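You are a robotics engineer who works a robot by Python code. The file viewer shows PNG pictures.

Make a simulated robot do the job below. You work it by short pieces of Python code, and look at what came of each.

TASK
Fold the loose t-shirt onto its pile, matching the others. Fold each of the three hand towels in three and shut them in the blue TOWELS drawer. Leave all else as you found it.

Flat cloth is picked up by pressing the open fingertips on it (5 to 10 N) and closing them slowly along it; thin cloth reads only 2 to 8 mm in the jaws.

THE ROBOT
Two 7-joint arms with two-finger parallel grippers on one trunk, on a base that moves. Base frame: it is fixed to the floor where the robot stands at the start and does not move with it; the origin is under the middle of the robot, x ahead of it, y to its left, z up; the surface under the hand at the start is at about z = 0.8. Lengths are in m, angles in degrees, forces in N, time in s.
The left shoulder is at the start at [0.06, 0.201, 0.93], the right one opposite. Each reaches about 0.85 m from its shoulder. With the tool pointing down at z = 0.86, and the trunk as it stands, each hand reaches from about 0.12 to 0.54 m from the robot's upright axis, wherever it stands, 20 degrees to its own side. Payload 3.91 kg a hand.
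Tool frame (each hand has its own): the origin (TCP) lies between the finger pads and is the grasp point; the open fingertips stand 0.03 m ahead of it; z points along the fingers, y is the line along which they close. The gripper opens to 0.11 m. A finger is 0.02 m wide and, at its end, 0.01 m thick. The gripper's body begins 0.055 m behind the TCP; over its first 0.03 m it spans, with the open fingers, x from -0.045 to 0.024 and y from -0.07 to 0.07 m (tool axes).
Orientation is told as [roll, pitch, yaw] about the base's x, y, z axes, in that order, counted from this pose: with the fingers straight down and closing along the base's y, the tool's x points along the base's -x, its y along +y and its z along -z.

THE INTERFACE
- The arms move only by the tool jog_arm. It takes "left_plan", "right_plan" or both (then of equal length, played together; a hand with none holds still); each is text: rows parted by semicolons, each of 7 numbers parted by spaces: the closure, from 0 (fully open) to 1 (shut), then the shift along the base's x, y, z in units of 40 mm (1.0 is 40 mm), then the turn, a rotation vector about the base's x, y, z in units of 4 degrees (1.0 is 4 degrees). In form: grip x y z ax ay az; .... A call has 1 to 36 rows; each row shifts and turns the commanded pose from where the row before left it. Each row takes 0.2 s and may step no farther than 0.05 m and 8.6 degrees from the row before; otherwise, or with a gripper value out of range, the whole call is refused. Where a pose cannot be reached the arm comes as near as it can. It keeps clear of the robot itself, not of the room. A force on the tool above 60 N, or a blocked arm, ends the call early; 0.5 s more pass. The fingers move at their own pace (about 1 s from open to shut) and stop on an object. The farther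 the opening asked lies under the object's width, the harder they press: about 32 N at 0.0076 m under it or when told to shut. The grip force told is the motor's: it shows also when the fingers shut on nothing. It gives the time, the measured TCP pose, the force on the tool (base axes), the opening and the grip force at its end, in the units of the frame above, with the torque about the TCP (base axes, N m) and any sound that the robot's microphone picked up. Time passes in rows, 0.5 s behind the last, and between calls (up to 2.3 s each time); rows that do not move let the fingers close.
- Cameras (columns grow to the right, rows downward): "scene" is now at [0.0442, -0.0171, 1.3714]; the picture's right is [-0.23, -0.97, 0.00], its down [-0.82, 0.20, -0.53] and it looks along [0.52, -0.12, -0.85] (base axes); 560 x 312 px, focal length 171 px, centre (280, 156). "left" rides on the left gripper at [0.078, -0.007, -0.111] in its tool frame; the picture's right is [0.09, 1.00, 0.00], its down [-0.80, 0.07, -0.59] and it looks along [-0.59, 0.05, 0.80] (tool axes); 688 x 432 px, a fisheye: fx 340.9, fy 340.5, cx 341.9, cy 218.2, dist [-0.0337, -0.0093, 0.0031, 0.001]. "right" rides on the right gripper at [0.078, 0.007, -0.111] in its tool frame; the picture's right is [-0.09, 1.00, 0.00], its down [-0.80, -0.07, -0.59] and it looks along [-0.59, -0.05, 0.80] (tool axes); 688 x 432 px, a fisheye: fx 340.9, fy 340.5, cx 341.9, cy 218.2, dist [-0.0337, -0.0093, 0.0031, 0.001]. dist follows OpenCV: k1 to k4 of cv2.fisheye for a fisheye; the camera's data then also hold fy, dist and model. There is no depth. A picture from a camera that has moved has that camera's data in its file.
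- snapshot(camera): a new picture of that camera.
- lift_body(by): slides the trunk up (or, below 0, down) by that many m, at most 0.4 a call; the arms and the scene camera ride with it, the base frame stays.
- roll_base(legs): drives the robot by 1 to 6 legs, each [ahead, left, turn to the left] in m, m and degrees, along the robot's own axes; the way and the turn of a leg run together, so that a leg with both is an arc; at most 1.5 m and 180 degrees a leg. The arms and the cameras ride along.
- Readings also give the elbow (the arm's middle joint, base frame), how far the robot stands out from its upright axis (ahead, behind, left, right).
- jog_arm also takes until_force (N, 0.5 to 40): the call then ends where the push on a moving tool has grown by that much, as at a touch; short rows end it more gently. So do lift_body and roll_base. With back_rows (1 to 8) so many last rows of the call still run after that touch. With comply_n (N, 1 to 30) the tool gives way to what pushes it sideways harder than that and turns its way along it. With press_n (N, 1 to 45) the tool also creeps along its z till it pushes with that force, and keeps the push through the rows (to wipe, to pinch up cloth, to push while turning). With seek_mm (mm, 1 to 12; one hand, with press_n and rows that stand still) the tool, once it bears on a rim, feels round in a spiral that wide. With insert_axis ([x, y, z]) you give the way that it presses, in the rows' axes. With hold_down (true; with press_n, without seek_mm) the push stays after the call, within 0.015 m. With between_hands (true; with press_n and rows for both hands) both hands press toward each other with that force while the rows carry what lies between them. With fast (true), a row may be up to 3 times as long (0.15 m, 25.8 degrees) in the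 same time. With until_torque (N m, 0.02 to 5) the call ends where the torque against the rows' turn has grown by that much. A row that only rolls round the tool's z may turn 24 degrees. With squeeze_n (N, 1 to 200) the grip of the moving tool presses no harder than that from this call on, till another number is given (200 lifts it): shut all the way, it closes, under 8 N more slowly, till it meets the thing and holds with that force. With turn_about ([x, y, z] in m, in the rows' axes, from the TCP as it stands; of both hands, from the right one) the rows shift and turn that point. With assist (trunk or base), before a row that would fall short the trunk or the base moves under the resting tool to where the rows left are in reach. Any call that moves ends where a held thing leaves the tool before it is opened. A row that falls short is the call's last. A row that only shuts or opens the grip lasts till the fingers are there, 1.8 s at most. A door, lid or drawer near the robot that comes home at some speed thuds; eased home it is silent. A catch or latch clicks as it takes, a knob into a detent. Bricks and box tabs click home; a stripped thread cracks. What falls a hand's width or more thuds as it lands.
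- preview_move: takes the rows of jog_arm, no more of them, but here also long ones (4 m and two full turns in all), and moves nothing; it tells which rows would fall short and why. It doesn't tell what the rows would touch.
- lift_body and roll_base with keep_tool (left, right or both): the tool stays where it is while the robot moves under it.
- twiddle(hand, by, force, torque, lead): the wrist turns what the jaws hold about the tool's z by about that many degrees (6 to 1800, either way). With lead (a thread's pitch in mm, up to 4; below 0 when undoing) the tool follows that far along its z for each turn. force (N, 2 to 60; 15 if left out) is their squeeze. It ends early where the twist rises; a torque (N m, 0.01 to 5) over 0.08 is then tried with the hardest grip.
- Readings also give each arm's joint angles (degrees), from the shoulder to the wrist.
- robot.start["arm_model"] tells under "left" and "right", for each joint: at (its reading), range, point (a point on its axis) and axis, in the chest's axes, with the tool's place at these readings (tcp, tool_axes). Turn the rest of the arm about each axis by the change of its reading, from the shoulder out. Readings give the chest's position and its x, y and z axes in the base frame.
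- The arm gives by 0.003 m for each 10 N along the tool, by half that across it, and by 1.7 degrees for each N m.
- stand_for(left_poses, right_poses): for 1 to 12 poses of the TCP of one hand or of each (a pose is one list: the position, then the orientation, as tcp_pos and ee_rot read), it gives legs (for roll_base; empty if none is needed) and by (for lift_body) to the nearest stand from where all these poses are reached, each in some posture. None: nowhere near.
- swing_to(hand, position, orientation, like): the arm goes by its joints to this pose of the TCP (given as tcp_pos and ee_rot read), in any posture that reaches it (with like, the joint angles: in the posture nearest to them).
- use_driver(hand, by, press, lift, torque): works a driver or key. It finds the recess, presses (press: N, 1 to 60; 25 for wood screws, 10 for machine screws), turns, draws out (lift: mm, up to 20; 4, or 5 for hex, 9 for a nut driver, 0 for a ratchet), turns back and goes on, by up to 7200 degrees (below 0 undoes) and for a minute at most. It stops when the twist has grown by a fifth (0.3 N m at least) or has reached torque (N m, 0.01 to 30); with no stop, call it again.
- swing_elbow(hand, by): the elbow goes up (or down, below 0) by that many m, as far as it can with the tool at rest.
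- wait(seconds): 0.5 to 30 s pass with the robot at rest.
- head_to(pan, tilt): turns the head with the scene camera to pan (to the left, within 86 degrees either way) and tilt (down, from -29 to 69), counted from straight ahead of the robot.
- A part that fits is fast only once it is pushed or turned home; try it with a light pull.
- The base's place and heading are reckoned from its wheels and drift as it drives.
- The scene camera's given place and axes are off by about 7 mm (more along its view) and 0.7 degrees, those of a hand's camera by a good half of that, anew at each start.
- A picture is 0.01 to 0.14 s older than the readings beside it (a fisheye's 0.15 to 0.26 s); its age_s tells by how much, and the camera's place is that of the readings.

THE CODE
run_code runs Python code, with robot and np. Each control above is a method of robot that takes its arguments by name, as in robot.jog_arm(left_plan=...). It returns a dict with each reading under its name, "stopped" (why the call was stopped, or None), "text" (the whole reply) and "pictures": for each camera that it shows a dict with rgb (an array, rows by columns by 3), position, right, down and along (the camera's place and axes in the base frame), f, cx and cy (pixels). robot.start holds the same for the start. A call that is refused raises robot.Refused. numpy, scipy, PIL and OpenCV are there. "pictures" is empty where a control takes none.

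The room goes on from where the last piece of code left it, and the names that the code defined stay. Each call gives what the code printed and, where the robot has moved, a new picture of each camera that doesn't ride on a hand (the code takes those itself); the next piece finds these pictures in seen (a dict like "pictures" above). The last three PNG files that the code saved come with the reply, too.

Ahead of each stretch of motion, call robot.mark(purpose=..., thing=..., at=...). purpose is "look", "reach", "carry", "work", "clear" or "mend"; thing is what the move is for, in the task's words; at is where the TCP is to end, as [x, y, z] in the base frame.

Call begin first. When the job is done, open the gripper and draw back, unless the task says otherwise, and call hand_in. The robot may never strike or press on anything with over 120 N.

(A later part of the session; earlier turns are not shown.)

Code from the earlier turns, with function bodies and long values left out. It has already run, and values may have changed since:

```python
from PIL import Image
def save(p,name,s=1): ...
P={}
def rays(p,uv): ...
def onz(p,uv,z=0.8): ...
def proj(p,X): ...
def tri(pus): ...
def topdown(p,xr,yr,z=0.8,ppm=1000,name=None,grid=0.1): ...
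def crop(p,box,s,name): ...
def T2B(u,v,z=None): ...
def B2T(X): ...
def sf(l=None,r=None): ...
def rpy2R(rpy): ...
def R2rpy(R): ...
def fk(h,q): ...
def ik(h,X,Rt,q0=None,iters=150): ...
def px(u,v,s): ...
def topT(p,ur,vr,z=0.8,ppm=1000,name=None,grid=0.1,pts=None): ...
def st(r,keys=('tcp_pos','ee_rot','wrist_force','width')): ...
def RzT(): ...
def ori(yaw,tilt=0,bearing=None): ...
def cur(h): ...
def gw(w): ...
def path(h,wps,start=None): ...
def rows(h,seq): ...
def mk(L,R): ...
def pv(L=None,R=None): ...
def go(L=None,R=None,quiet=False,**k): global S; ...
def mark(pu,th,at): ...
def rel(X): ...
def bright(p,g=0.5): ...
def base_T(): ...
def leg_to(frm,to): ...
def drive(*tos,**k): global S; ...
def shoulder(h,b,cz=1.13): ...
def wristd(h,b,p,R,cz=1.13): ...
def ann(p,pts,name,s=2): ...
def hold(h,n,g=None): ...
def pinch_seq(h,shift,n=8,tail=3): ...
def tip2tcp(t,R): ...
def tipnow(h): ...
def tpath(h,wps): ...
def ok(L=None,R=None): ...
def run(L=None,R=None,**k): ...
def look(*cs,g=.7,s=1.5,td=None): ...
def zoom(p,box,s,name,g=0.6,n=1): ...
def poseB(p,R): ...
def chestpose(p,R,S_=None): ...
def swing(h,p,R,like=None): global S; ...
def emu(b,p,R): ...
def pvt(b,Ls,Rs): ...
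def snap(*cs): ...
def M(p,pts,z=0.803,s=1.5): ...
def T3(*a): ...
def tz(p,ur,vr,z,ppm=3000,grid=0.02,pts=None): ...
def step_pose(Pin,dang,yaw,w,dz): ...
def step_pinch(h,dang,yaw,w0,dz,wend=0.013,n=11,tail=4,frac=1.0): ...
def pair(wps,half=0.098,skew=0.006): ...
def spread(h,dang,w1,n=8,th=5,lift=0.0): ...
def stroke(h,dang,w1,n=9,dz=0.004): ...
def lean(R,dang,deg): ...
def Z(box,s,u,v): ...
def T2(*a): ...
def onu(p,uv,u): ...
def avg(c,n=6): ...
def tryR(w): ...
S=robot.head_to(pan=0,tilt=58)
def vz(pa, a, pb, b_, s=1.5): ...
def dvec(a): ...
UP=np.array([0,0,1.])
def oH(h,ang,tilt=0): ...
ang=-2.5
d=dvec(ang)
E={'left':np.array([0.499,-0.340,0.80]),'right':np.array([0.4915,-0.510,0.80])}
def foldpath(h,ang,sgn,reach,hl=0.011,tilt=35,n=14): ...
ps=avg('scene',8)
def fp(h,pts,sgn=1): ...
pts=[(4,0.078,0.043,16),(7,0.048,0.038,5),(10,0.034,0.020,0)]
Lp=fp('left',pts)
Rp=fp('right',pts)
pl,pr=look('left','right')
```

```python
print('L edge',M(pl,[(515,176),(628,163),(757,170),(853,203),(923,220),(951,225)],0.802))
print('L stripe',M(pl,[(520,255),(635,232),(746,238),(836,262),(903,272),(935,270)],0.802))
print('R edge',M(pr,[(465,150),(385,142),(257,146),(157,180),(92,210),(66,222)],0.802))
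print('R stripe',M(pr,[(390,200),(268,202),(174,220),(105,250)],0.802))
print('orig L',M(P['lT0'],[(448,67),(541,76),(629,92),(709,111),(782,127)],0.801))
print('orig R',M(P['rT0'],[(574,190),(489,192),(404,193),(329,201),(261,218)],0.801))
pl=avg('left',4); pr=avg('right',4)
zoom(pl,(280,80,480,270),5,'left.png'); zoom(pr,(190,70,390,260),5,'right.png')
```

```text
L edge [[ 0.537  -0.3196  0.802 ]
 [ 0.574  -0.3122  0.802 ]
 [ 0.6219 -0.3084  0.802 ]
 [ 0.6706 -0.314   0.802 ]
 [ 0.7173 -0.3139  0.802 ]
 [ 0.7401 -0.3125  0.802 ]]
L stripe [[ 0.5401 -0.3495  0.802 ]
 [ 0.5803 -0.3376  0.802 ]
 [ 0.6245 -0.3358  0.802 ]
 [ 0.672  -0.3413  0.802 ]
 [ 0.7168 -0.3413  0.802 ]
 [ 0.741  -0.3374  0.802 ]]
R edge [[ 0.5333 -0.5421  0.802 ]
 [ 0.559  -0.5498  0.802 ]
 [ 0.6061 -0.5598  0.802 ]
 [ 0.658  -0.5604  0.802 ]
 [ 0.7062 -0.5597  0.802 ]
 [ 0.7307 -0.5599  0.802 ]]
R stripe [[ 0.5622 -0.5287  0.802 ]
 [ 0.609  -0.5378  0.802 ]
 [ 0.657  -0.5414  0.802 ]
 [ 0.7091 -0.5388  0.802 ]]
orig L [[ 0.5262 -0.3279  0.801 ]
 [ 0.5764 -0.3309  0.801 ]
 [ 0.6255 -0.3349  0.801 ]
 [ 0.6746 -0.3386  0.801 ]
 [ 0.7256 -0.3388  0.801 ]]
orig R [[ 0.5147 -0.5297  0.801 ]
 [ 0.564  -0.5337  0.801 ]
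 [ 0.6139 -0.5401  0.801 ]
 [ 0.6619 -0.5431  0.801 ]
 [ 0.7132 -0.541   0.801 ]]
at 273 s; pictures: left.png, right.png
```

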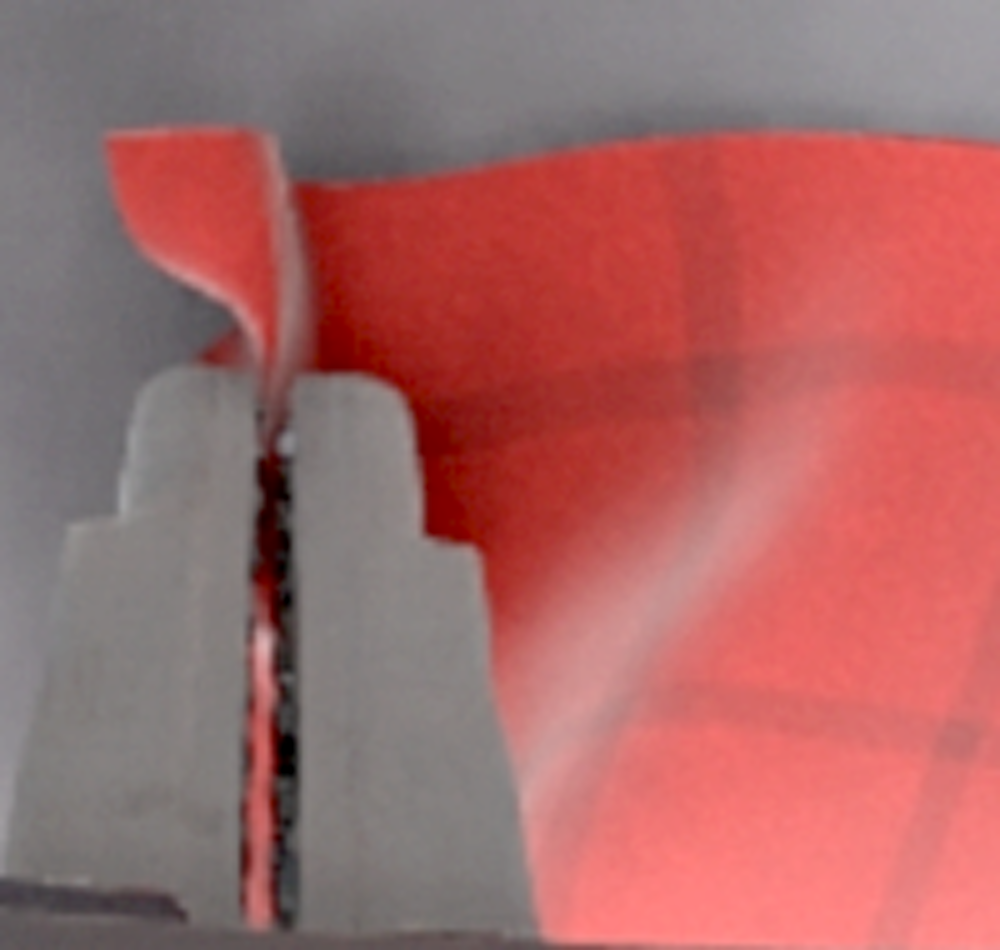

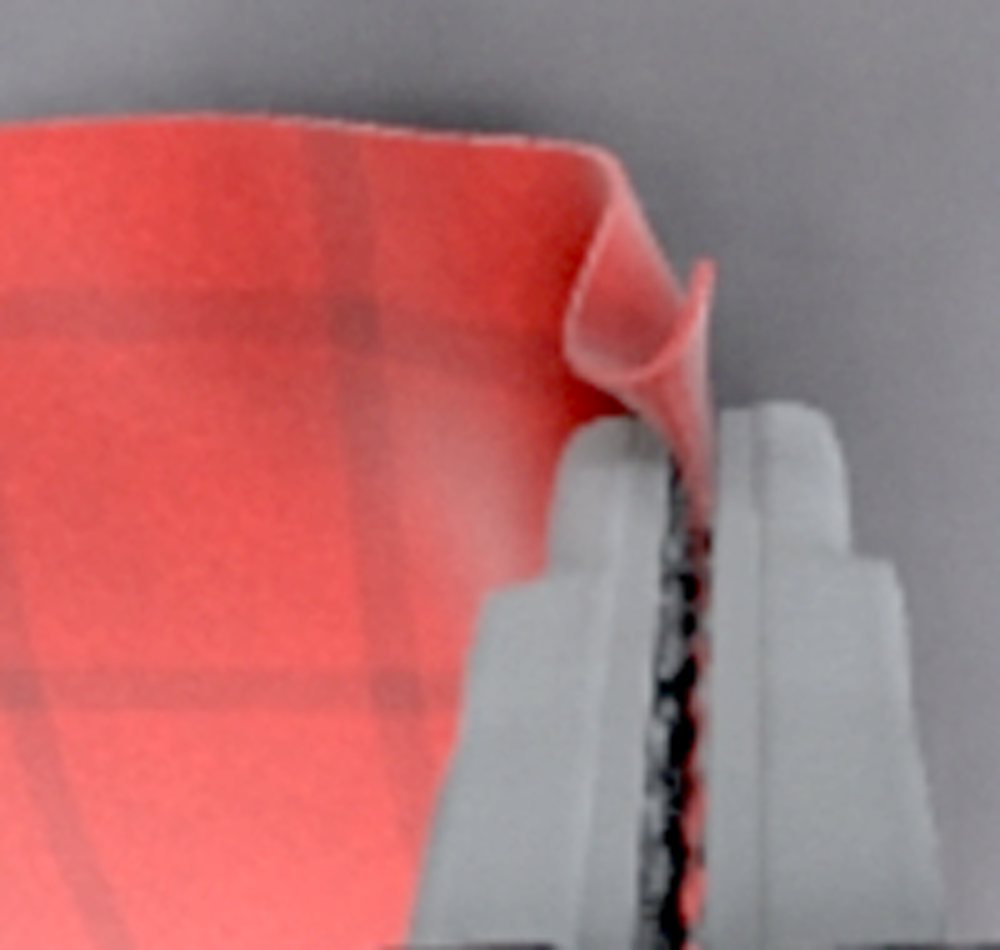

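```python
Lp=fp('left',[(3,0.034,0.044,4),(5,0.052,0.060,12),(8,0.084,0.052,22)])
Rp=fp('right',[(3,0.044,0.038,4),(5,0.058,0.050,12),(8,0.084,0.044,22)])
mark('work','red hand towel',Rp[-1][0])
run(Lp,Rp)
pl=avg('left',3); pr=avg('right',3)
zoom(pl,(240,60,520,290),4,'left.png'); zoom(pr,(160,50,440,280),4,'right.png')
ps=avg('scene',8); zoom(ps,(240,130,320,190),12,'scene.png')
```

```text
t 275.0 stopped None base [0.0453, -0.4676, -13.0] T [ 0.1357 -0.4498] chest z 1.1291
  left T [ 0.5938 -0.3437  0.881 ] rpyT [-22.    0.2 -92.4] F [-1.0, 0.4, 0.0] w 0.0018 gf 31.9 q [3.9, 60.9, 16.9, 84.7, -33.4, 66.8, -56.8]
  right T [ 0.5855 -0.5139  0.8725] rpyT [21.9  0.4 87.8] F [0.3, 0.4, 0.1] w 0.0025 gf 31.6 q [-19.3, 65.1, -7.7, 80.7, -6.6, 61.2, -66.8]
  >> ["left joints allow a turn about the tool's z of: [130.0, -290.0]", "right joints allow a turn about the tool's z of: [280.0, -130.0]"]
at 275 s; pictures: scene, left.png, right.png, scene.png
```

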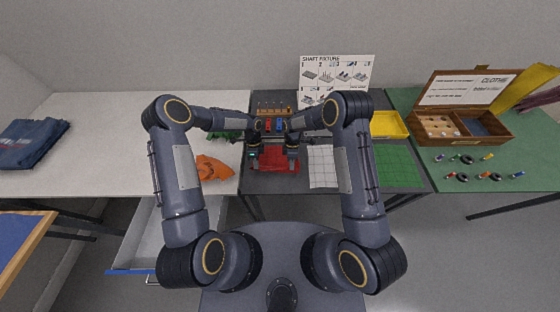

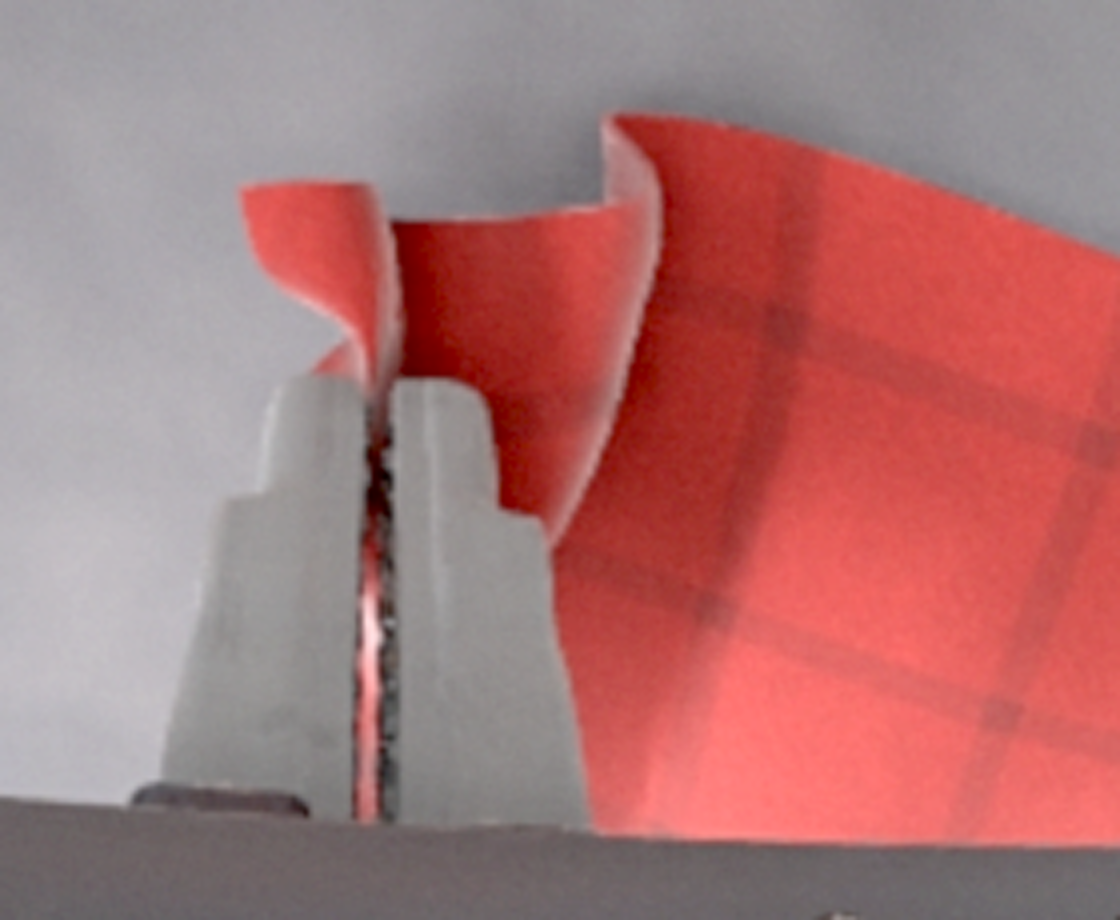

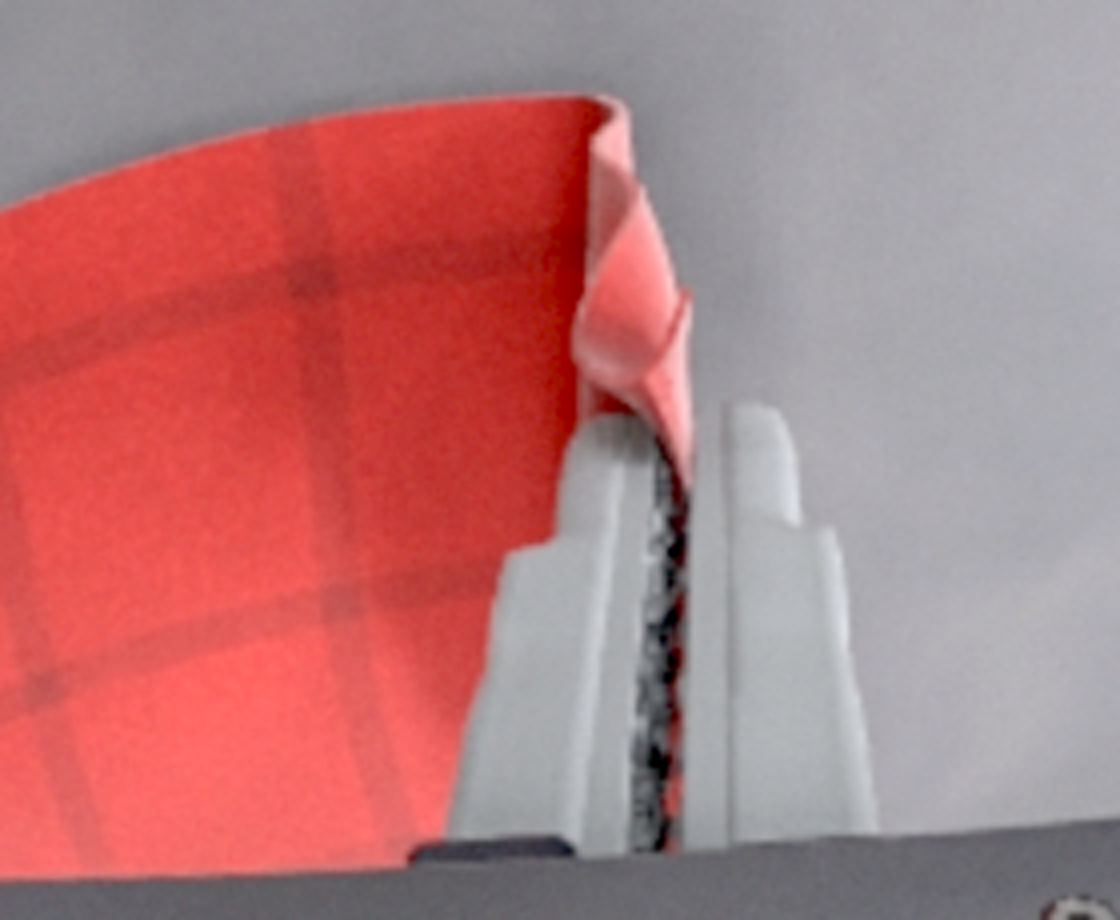

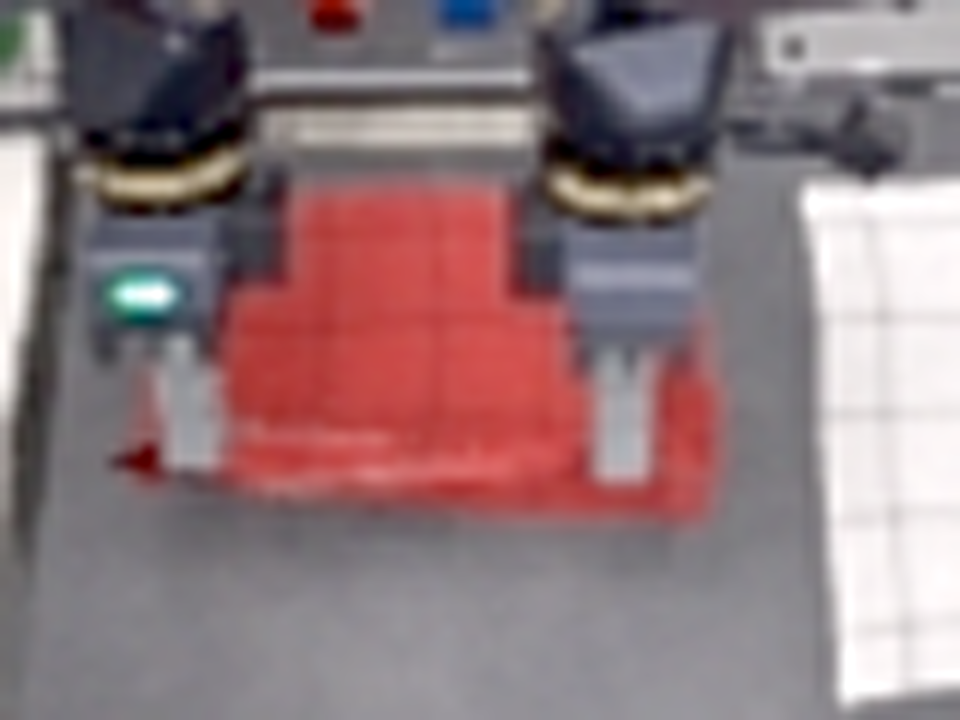

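```python
Lp=fp('left',[(3,0.052,0.050,10),(6,0.030,0.026,0),(9,0.024,0.005,0)])
Rp=fp('right',[(3,0.056,0.042,10),(6,0.040,0.022,0),(9,0.033,0.006,0)])
p9,R9,_=Lp[-1]
tg=tip2tcp(E['left']+d*(0.019-0.005)+UP*0.013,R9)
Lp+=[(p9,R9,gw(0.02)),(p9,R9,gw(0.038)),(p9+UP*0.003,R9,gw(0.038)),((p9+tg)/2+UP*0.006,R9,gw(0.038)),(tg+UP*0.004,R9,gw(0.038)),(tg+UP*0.002,R9,gw(0.038))]
mark('mend','red hand towel',tg)
run(Lp,Rp)
pl,pr=look('left','right')
```

```text
t 279.0 stopped None base [0.0453, -0.4676, -13.0] T [ 0.1357 -0.4498] chest z 1.128
  left T [ 0.5133 -0.3413  0.845 ] rpyT [  0.1   0.3 -92.4] F [-0.1, 0.5, -0.2] w 0.0378 gf 0.0 q [-8.8, 52.2, 0.6, 118.5, -60.1, 23.9, -22.8]
  right T [ 0.5251 -0.5123  0.838 ] rpyT [ 0.3 -0.2 87.6] F [0.0, 0.4, 0.9] w 0.0025 gf 32.1 q [-32.0, 60.4, -16.1, 109.8, -12.9, 19.4, -54.3]
  >> ["left joints allow a turn about the tool's z of: [160.0, -300.0]", "right joints allow a turn about the tool's z of: [290.0, -160.0]"]
at 279 s; pictures: scene, left.png, right.png
```

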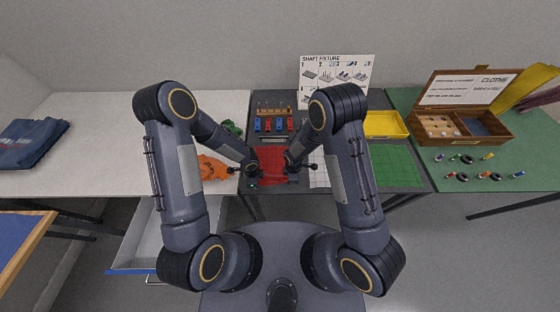

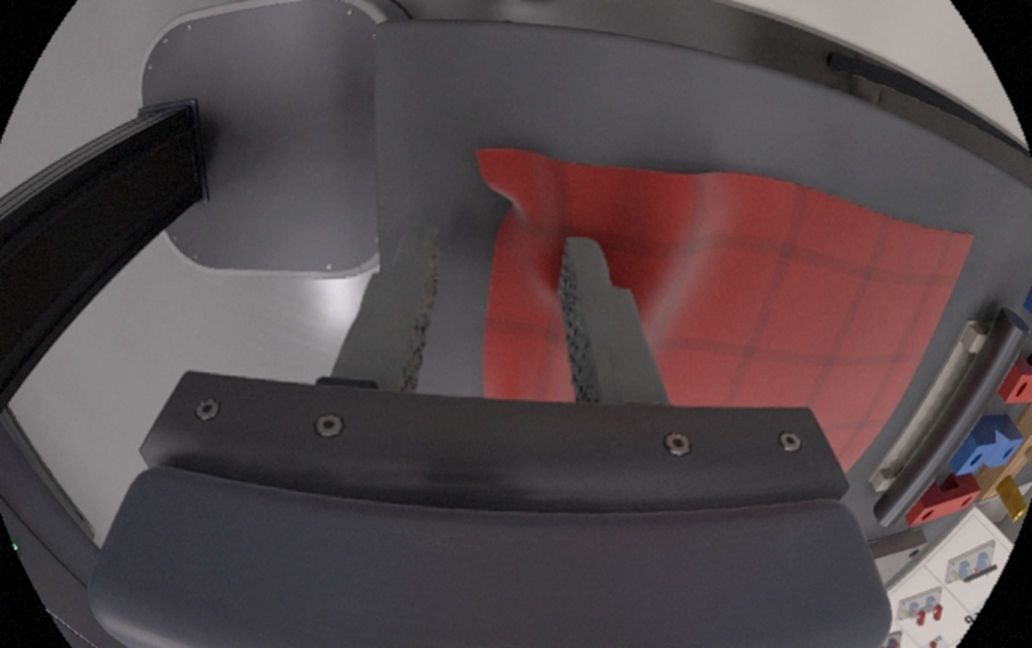

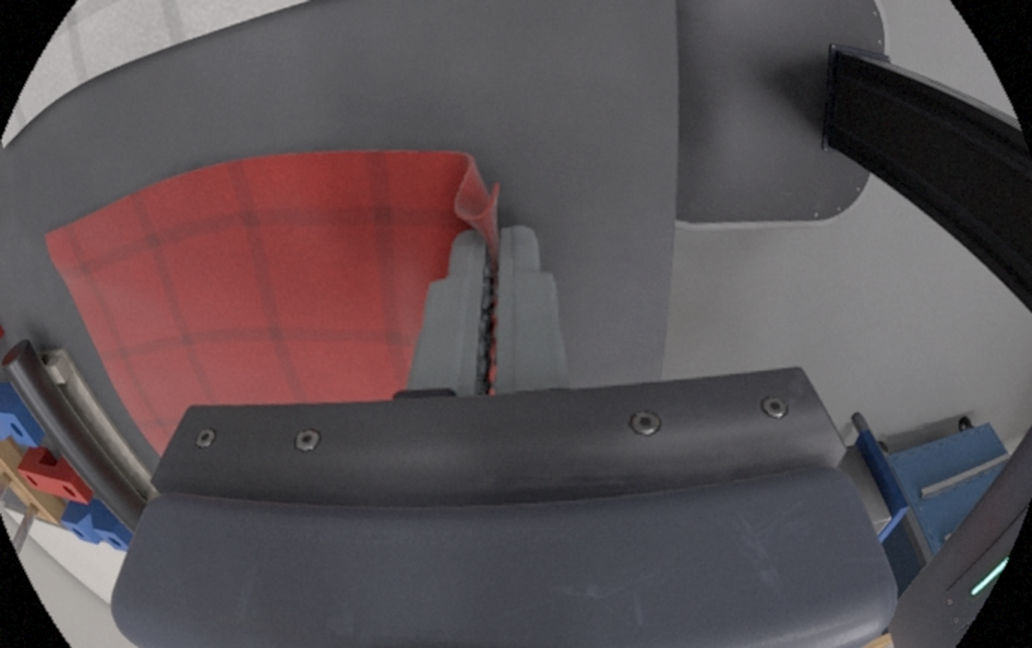

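```python
e=M(pl,[(477,151),(510,212),(496,245),(488,300),(485,390),(972,237)],0.802); print(e)
ue=e[2,0]
tg=np.array([ue,-0.3425,0.80])+d*(0.019-0.003)
run(tpath('left',[(3,tg+UP*0.007,oH('left',ang),None)]),None)
go(hold('left',6),None,press_n=8)
pl,=look('left')
```

```text
[[ 0.5056 -0.3089  0.802 ]
 [ 0.5167 -0.3296  0.802 ]
 [ 0.5125 -0.342   0.802 ]
 [ 0.5103 -0.3645  0.802 ]
 [ 0.5098 -0.409   0.802 ]
 [ 0.7365 -0.3127  0.802 ]]
t 279.8 stopped None base [0.0453, -0.4676, -13.0] T [ 0.1357 -0.4498] chest z 1.128
  left T [ 0.5283 -0.3431  0.8367] rpyT [  0.   -0.2 -92.8] F [-0.4, 0.4, 0.0] w 0.0378 gf 0.0 q [-6.6, 54.1, 2.0, 115.1, -59.1, 25.0, -26.0]
  right T [ 0.5251 -0.5123  0.838 ] rpyT [ 0.3 -0.2 87.6] F [0.0, 0.4, 0.7] w 0.0025 gf 32.5 q [-32.0, 60.4, -16.1, 109.8, -12.9, 19.4, -54.3]
  >> ["left joints allow a turn about the tool's z of: [160.0, -300.0]"]
t 281.2 stopped None base [0.0453, -0.4676, -13.0] T [ 0.1357 -0.4498] chest z 1.1281
  left T [ 0.5288 -0.3426  0.8309] rpyT [  0.4  -0.1 -92.6] F [-2.1, 2.5, 9.2] w 0.0374 gf 0.1 q [-7.4, 55.2, 0.7, 114.8, -60.2, 23.7, -24.6]
  right T [ 0.5248 -0.5122  0.8379] rpyT [ 0.3 -0.2 87.6] F [0.1, 0.4, 0.7] w 0.0025 gf 32.4 q [-31.9, 60.5, -16.1, 109.7, -12.9, 19.4, -54.3]
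  >> ["left joints allow a turn about the tool's z of: [160.0, -300.0]"]
at 281 s; pictures: scene, left.png
```

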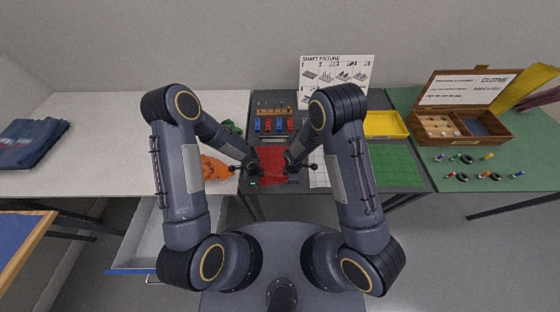

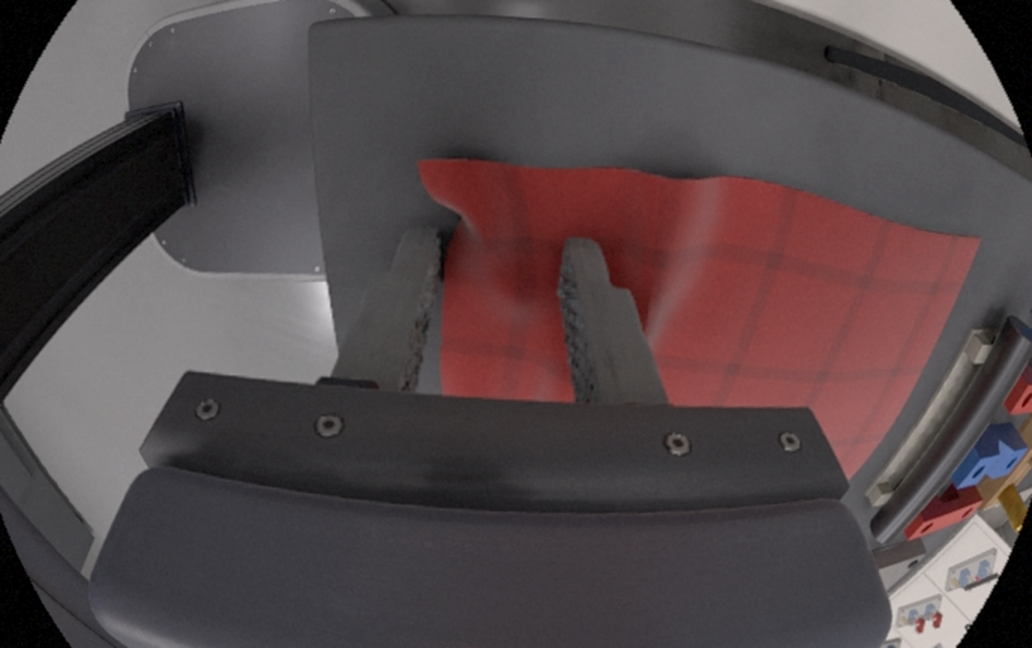

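```python
mark('work','red hand towel',cur('left')[0]+d*0.002)
go(pinch_seq('left',d*0.002,n=9),None,press_n=8)
pl,=look('left')
print(tipnow('left'),M(pl,[(972,237)],0.802))
```

```text
t 290.0 stopped None base [0.0453, -0.4676, -13.0] T [ 0.1357 -0.4498] chest z 1.128
  left T [ 0.5328 -0.3441  0.831 ] rpyT [  0.6   0.  -92.4] F [2.7, 0.5, 8.7] w 0.007 gf 13.8 q [-7.4, 55.3, 0.9, 114.2, -59.8, 24.1, -24.9]
  right T [ 0.5249 -0.5123  0.8381] rpyT [ 0.3 -0.2 87.6] F [0.1, 0.4, 0.6] w 0.0025 gf 32.6 q [-32.0, 60.4, -16.1, 109.8, -12.9, 19.4, -54.3]
  >> ["left joints allow a turn about the tool's z of: [160.0, -300.0]"]
[ 0.5331 -0.3441  0.801 ] [[ 0.7381 -0.3123  0.802 ]]
at 290 s; pictures: scene, left.png
```

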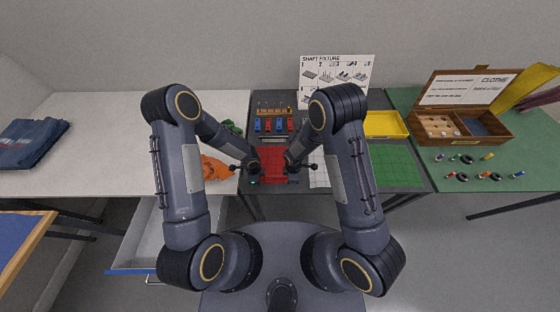

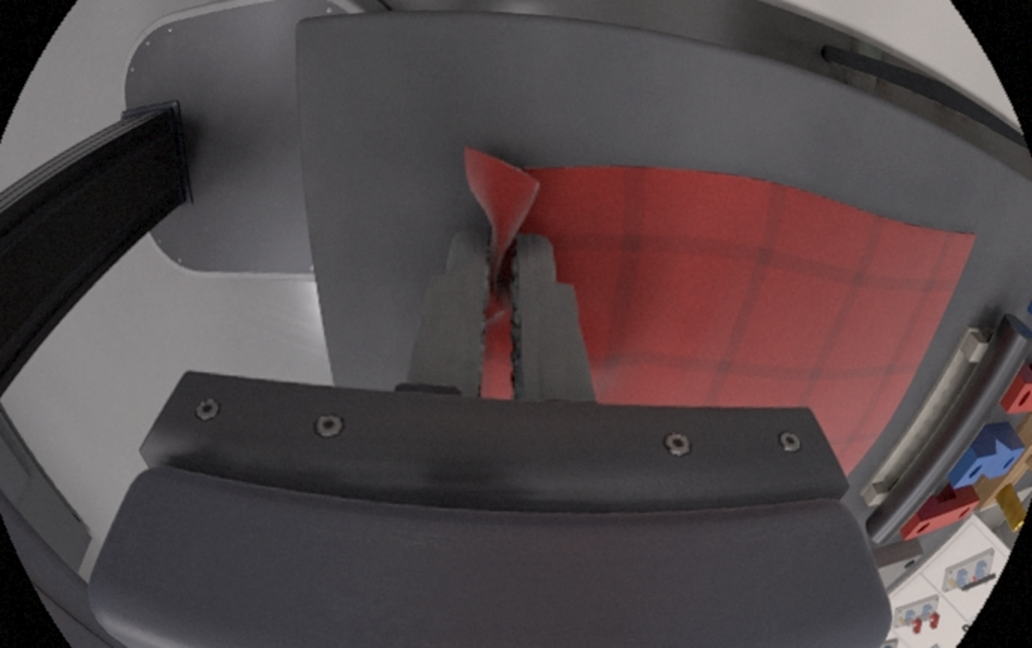

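```python
E['left']=np.array([0.493,-0.3422,0.80]); E['right']=np.array([0.4875,-0.5105,0.80])
Lp=fp('left',[(1,0.040,0.004,0),(3,0.045,0.022,4),(5,0.058,0.040,13),(8,0.080,0.044,24),(13,0.113,0.011,35)])
Rp=fp('right',[(1,0.038,0.009,0),(3,0.043,0.025,4),(5,0.057,0.043,13),(8,0.082,0.047,24),(13,0.119,0.011,35)])
mark('work','red hand towel',Rp[-1][0])
run(Lp,Rp)
print(tipnow('left'),tipnow('right'))
pl,pr=look('left','right')
ps=avg('scene',8); zoom(ps,(240,130,320,190),12,'scene.png')
```

```text
t 293.1 stopped None base [0.0453, -0.4676, -13.0] T [ 0.1357 -0.4498] chest z 1.128
  left T [ 0.6211 -0.3476  0.8339] rpyT [-35.7  -0.4 -92.6] F [-0.2, 0.5, 0.0] w 0.0068 gf 13.2 q [4.8, 77.5, 17.5, 60.6, -30.2, 85.0, -64.9]
  right T [ 0.6237 -0.5167  0.8368] rpyT [34.9  0.  87.4] F [0.7, 0.6, 0.2] w 0.0025 gf 31.7 q [-12.4, 80.7, -5.0, 54.1, -5.2, 83.2, -70.8]
  >> ["left joints allow a turn about the tool's z of: [120.0, -280.0]", "right joints allow a turn about the tool's z of: [270.0, -120.0]"]
[ 0.6037 -0.347   0.8095] [ 0.6065 -0.5159  0.8122]
at 293 s; pictures: scene, left.png, right.png, scene.png
```

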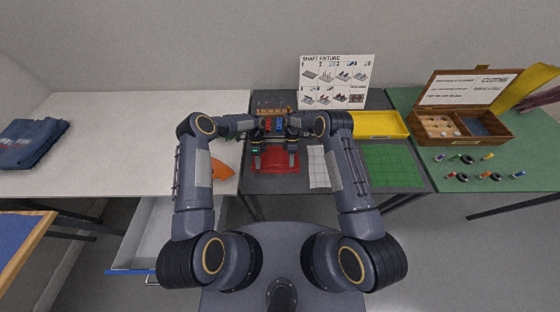

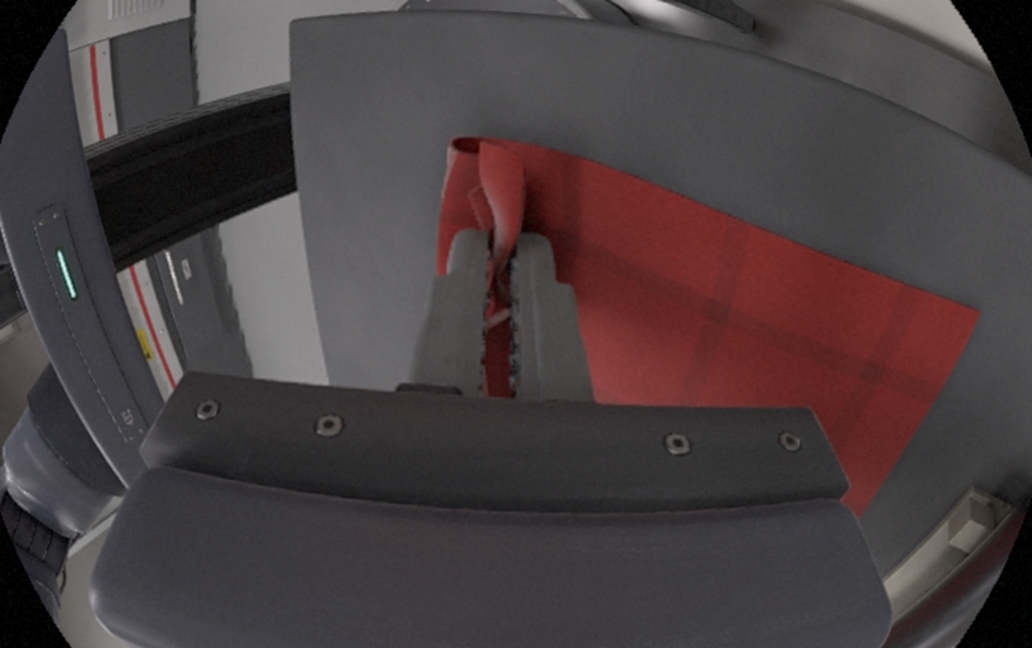

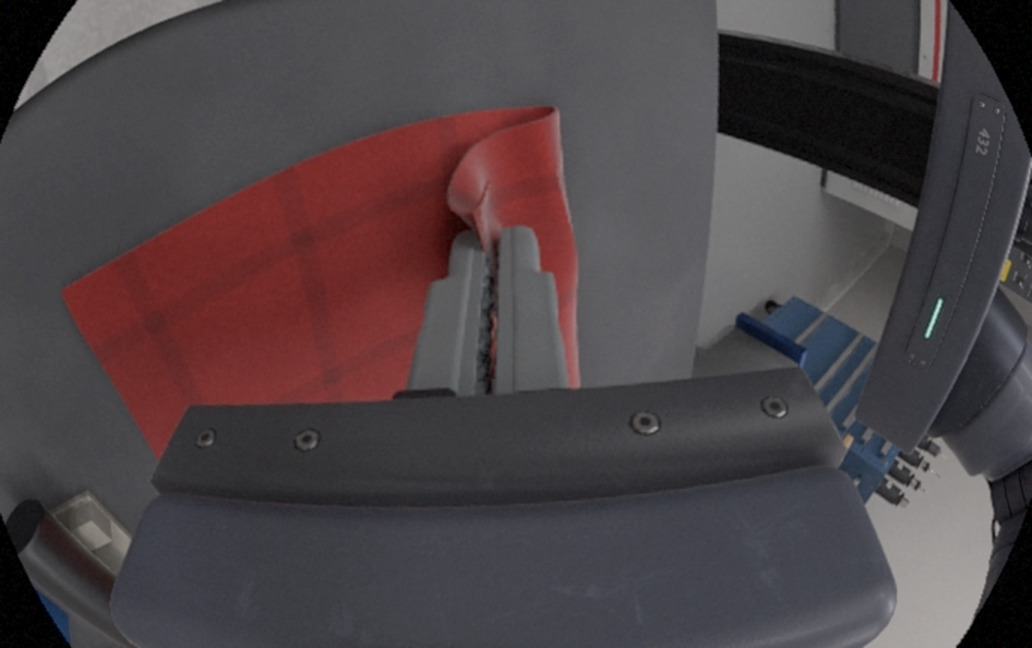

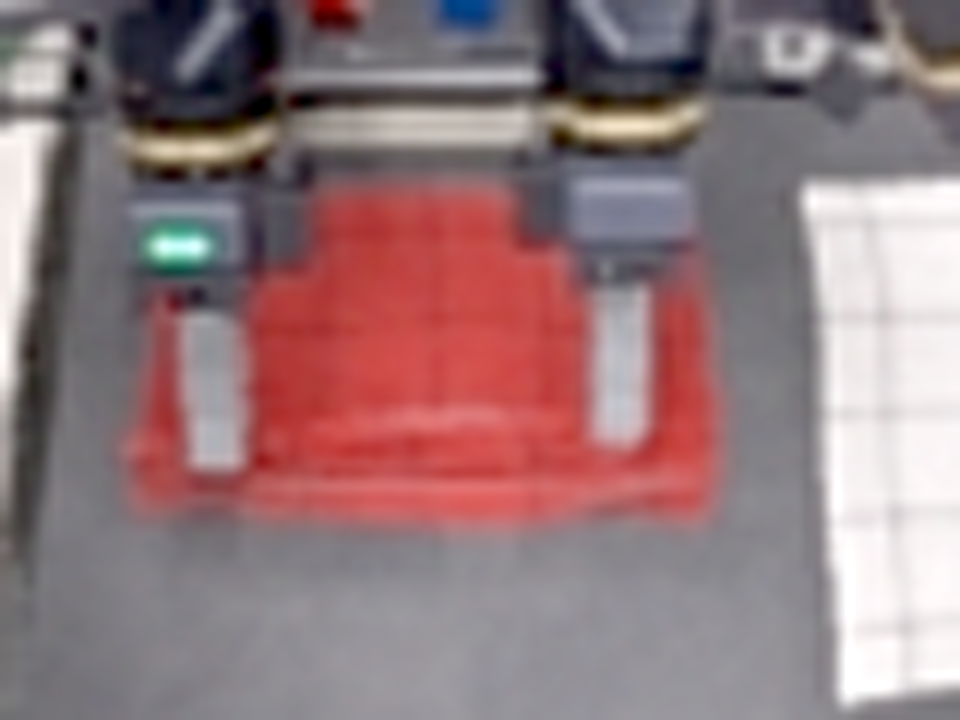

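```python
print('L',M(pl,[(452,142),(438,250),(980,311),(930,395)],0.804)); print('R',M(pr,[(556,108),(578,270),(62,291),(110,380)],0.804))
def release(h,sgn,w1=0.038,tilt=35,fwd=0.06,hin=0.008):
    dd=dvec(ang)*sgn; t0=tipnow(h); w0=S[h+'_width']
    ax=lambda t: dd*np.cos(np.radians(t))-UP*np.sin(np.radians(t))
    Pin=t0+ax(tilt)*w0/2; out=[]
    zin=max(Pin[2],0.8015+hin)
    for i in range(1,6):
        wc=w0+(w1-w0)*min(1,i/3); wa=w0+(w1-w0)*min(1,i/4); R=oH(h,ang,-sgn*tilt)
        Pi=Pin.copy(); Pi[2]=Pin[2]+(zin-Pin[2])*min(1,i/2)
        out.append((tip2tcp(Pi-ax(tilt)*wa/2,R),R,gw(wc)))
    for i in range(1,6):
        t=tilt-(tilt-16)*i/5; R=oH(h,ang,-sgn*t); Pj=Pi+dd*fwd*i/5+UP*0.002*i/5
        out.append((tip2tcp(Pj-ax(t)*w1/2,R),R,gw(w1)))
    return out
def cont(h,seq,wps):
    p,R,g=seq[-1]; s=path(h,wps,start=(p+0.03*R[:,2],R,g))
    return seq+[(tip2tcp(q,Rq),Rq,g_) for q,Rq,g_ in s]
F={'left':np.array([0.739,-0.353,0.80]),'right':np.array([0.734,-0.520,0.80])}
pp={}
for h in F:
    s=release(h,1); pp[h]=cont(h,s,[(5,F[h]-d*0.018+UP*0.035,oH(h,ang),gw(0.038))])
mark('clear','red hand towel',pp['right'][-1][0])
run(pp['left'],pp['right'])
pl,pr=look('left','right')
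ps=avg('scene',8); zoom(ps,(240,130,320,190),12,'scene.png')
```

```text
L [[ 0.5791 -0.3134  0.804 ]
 [ 0.572  -0.3553  0.804 ]
 [ 0.7405 -0.3093  0.804 ]
 [ 0.7387 -0.3366  0.804 ]]
R [[ 0.5716 -0.5553  0.804 ]
 [ 0.568  -0.49    0.804 ]
 [ 0.7296 -0.563   0.804 ]
 [ 0.7308 -0.533   0.804 ]]
t 297.1 stopped None base [0.0453, -0.4676, -13.0] T [ 0.1357 -0.4498] chest z 1.128
  left T [ 0.7208 -0.3518  0.8655] rpyT [  0.1   0.2 -92.4] F [-0.1, 0.5, -0.2] w 0.0376 gf 0.0 q [1.1, 66.0, 14.0, 70.7, -42.4, 54.0, -57.0]
  right T [ 0.7158 -0.5181  0.8655] rpyT [ 0.  -0.1 87.4] F [0.1, 0.4, 0.3] w 0.038 gf 0.0 q [-18.4, 69.9, -9.7, 65.9, -13.3, 50.1, -65.7]
  >> ["left joints allow a turn about the tool's z of: [120.0, -280.0]", "right joints allow a turn about the tool's z of: [270.0, -120.0]"]
at 297 s; pictures: scene, left.png, right.png, scene.png
```

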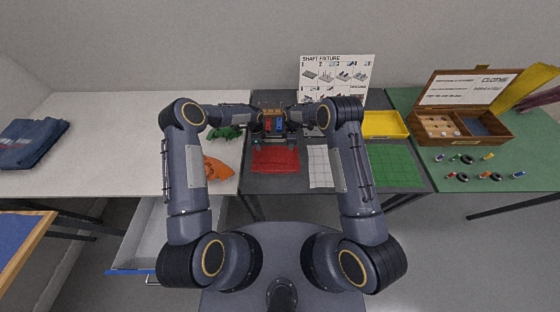

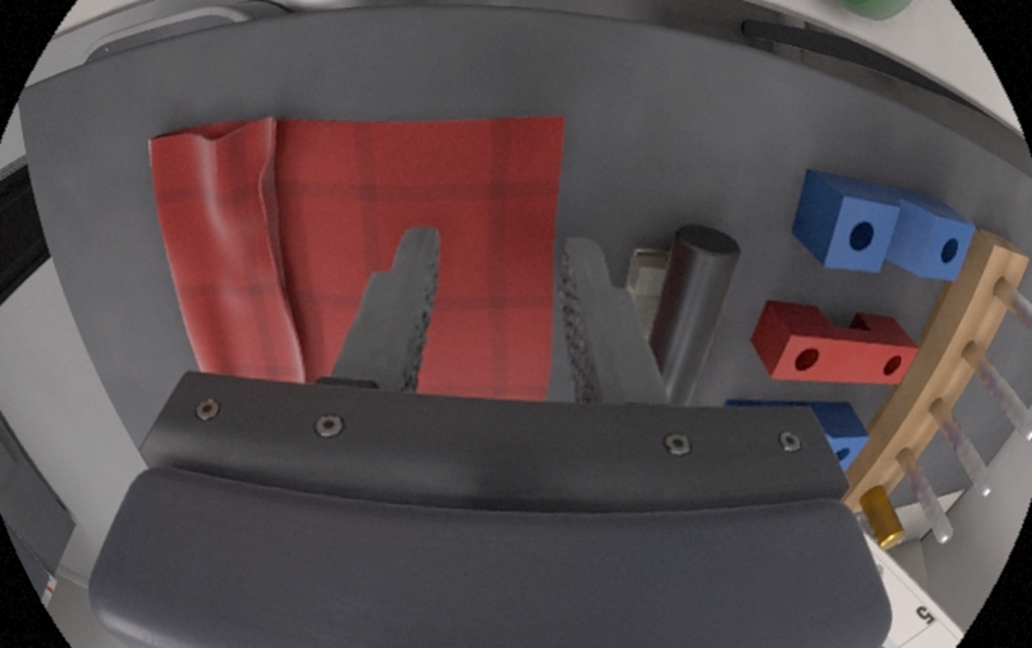

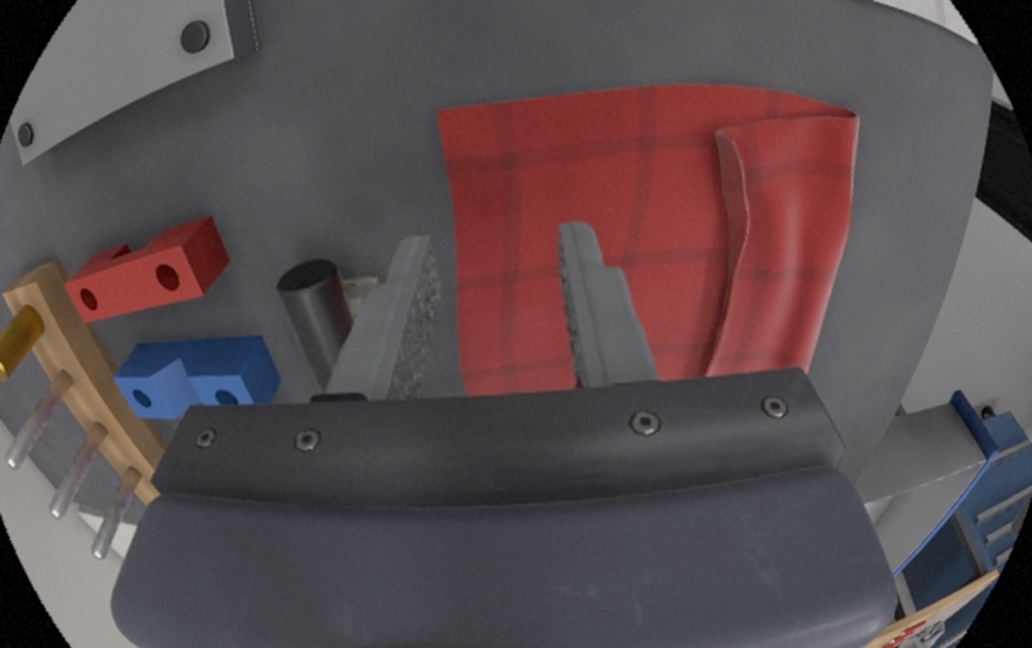

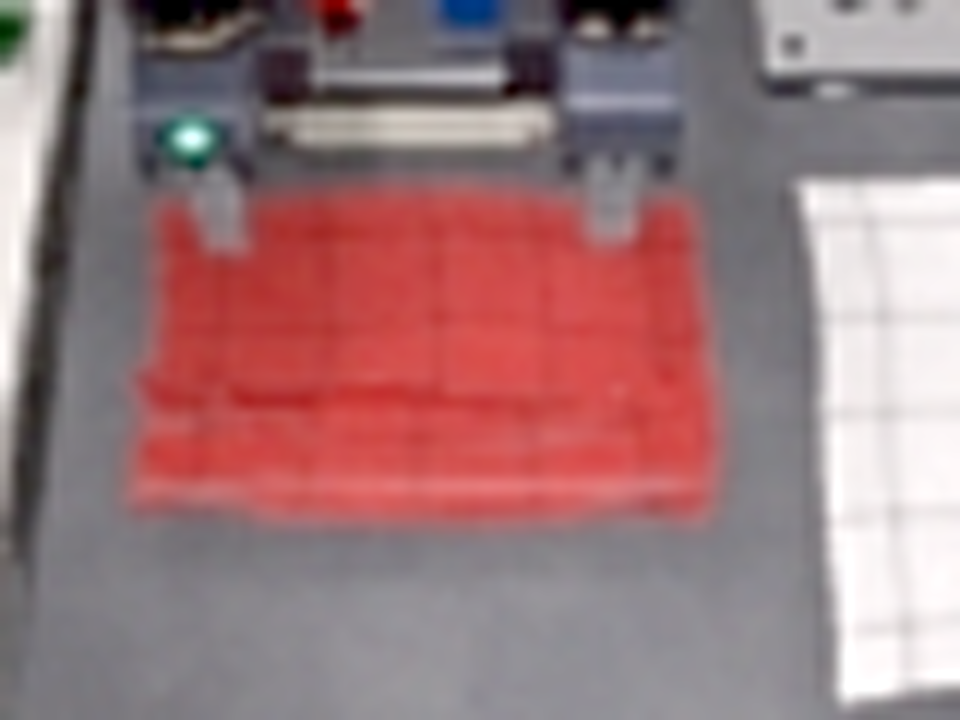

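```python
pl=avg('left',3); pr=avg('right',3)
print('L fold',M(pl,[(150,142),(168,260),(196,368)],0.805)); print('L hem',M(pl,[(275,120),(262,180),(290,300),(304,378)],0.812)); print('L far',M(pl,[(565,118),(558,210),(554,260),(548,398)],0.802))
print('R fold',M(pr,[(858,117),(848,230),(810,368)],0.805)); print('R hem',M(pr,[(716,131),(748,215),(730,295),(707,372)],0.812)); print('R far',M(pr,[(438,111),(452,195),(457,260),(466,394)],0.802))
a=tz(pl,(0.52,0.80),(-0.46,-0.28),0.805,ppm=3000); b_=tz(pr,(0.52,0.80),(-0.60,-0.42),0.805,ppm=3000)
Image.fromarray(np.hstack([a,b_])).save('top.png')
zoom(pl,(80,60,280,260),5,'left.png'); zoom(pr,(420,50,620,250),5,'right.png')
```

```text
L fold [[ 0.5744 -0.3116  0.805 ]
 [ 0.5688 -0.3683  0.805 ]
 [ 0.5623 -0.4334  0.805 ]]
L hem [[ 0.6409 -0.3087  0.812 ]
 [ 0.6324 -0.3313  0.812 ]
 [ 0.6348 -0.3845  0.812 ]
 [ 0.6319 -0.4278  0.812 ]]
L far [[ 0.7417 -0.3117  0.802 ]
 [ 0.7421 -0.3472  0.802 ]
 [ 0.7424 -0.3685  0.802 ]
 [ 0.7464 -0.4429  0.802 ]]
R fold [[ 0.5687 -0.5526  0.805 ]
 [ 0.5661 -0.5007  0.805 ]
 [ 0.5692 -0.421   0.805 ]]
R hem [[ 0.6371 -0.547   0.812 ]
 [ 0.6225 -0.5134  0.812 ]
 [ 0.6269 -0.4773  0.812 ]
 [ 0.6329 -0.4356  0.812 ]]
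R far [[ 0.7319 -0.561   0.802 ]
 [ 0.7328 -0.5284  0.802 ]
 [ 0.7361 -0.501   0.802 ]
 [ 0.7462 -0.429   0.802 ]]
at 297 s; pictures: top.png, left.png, right.png
```

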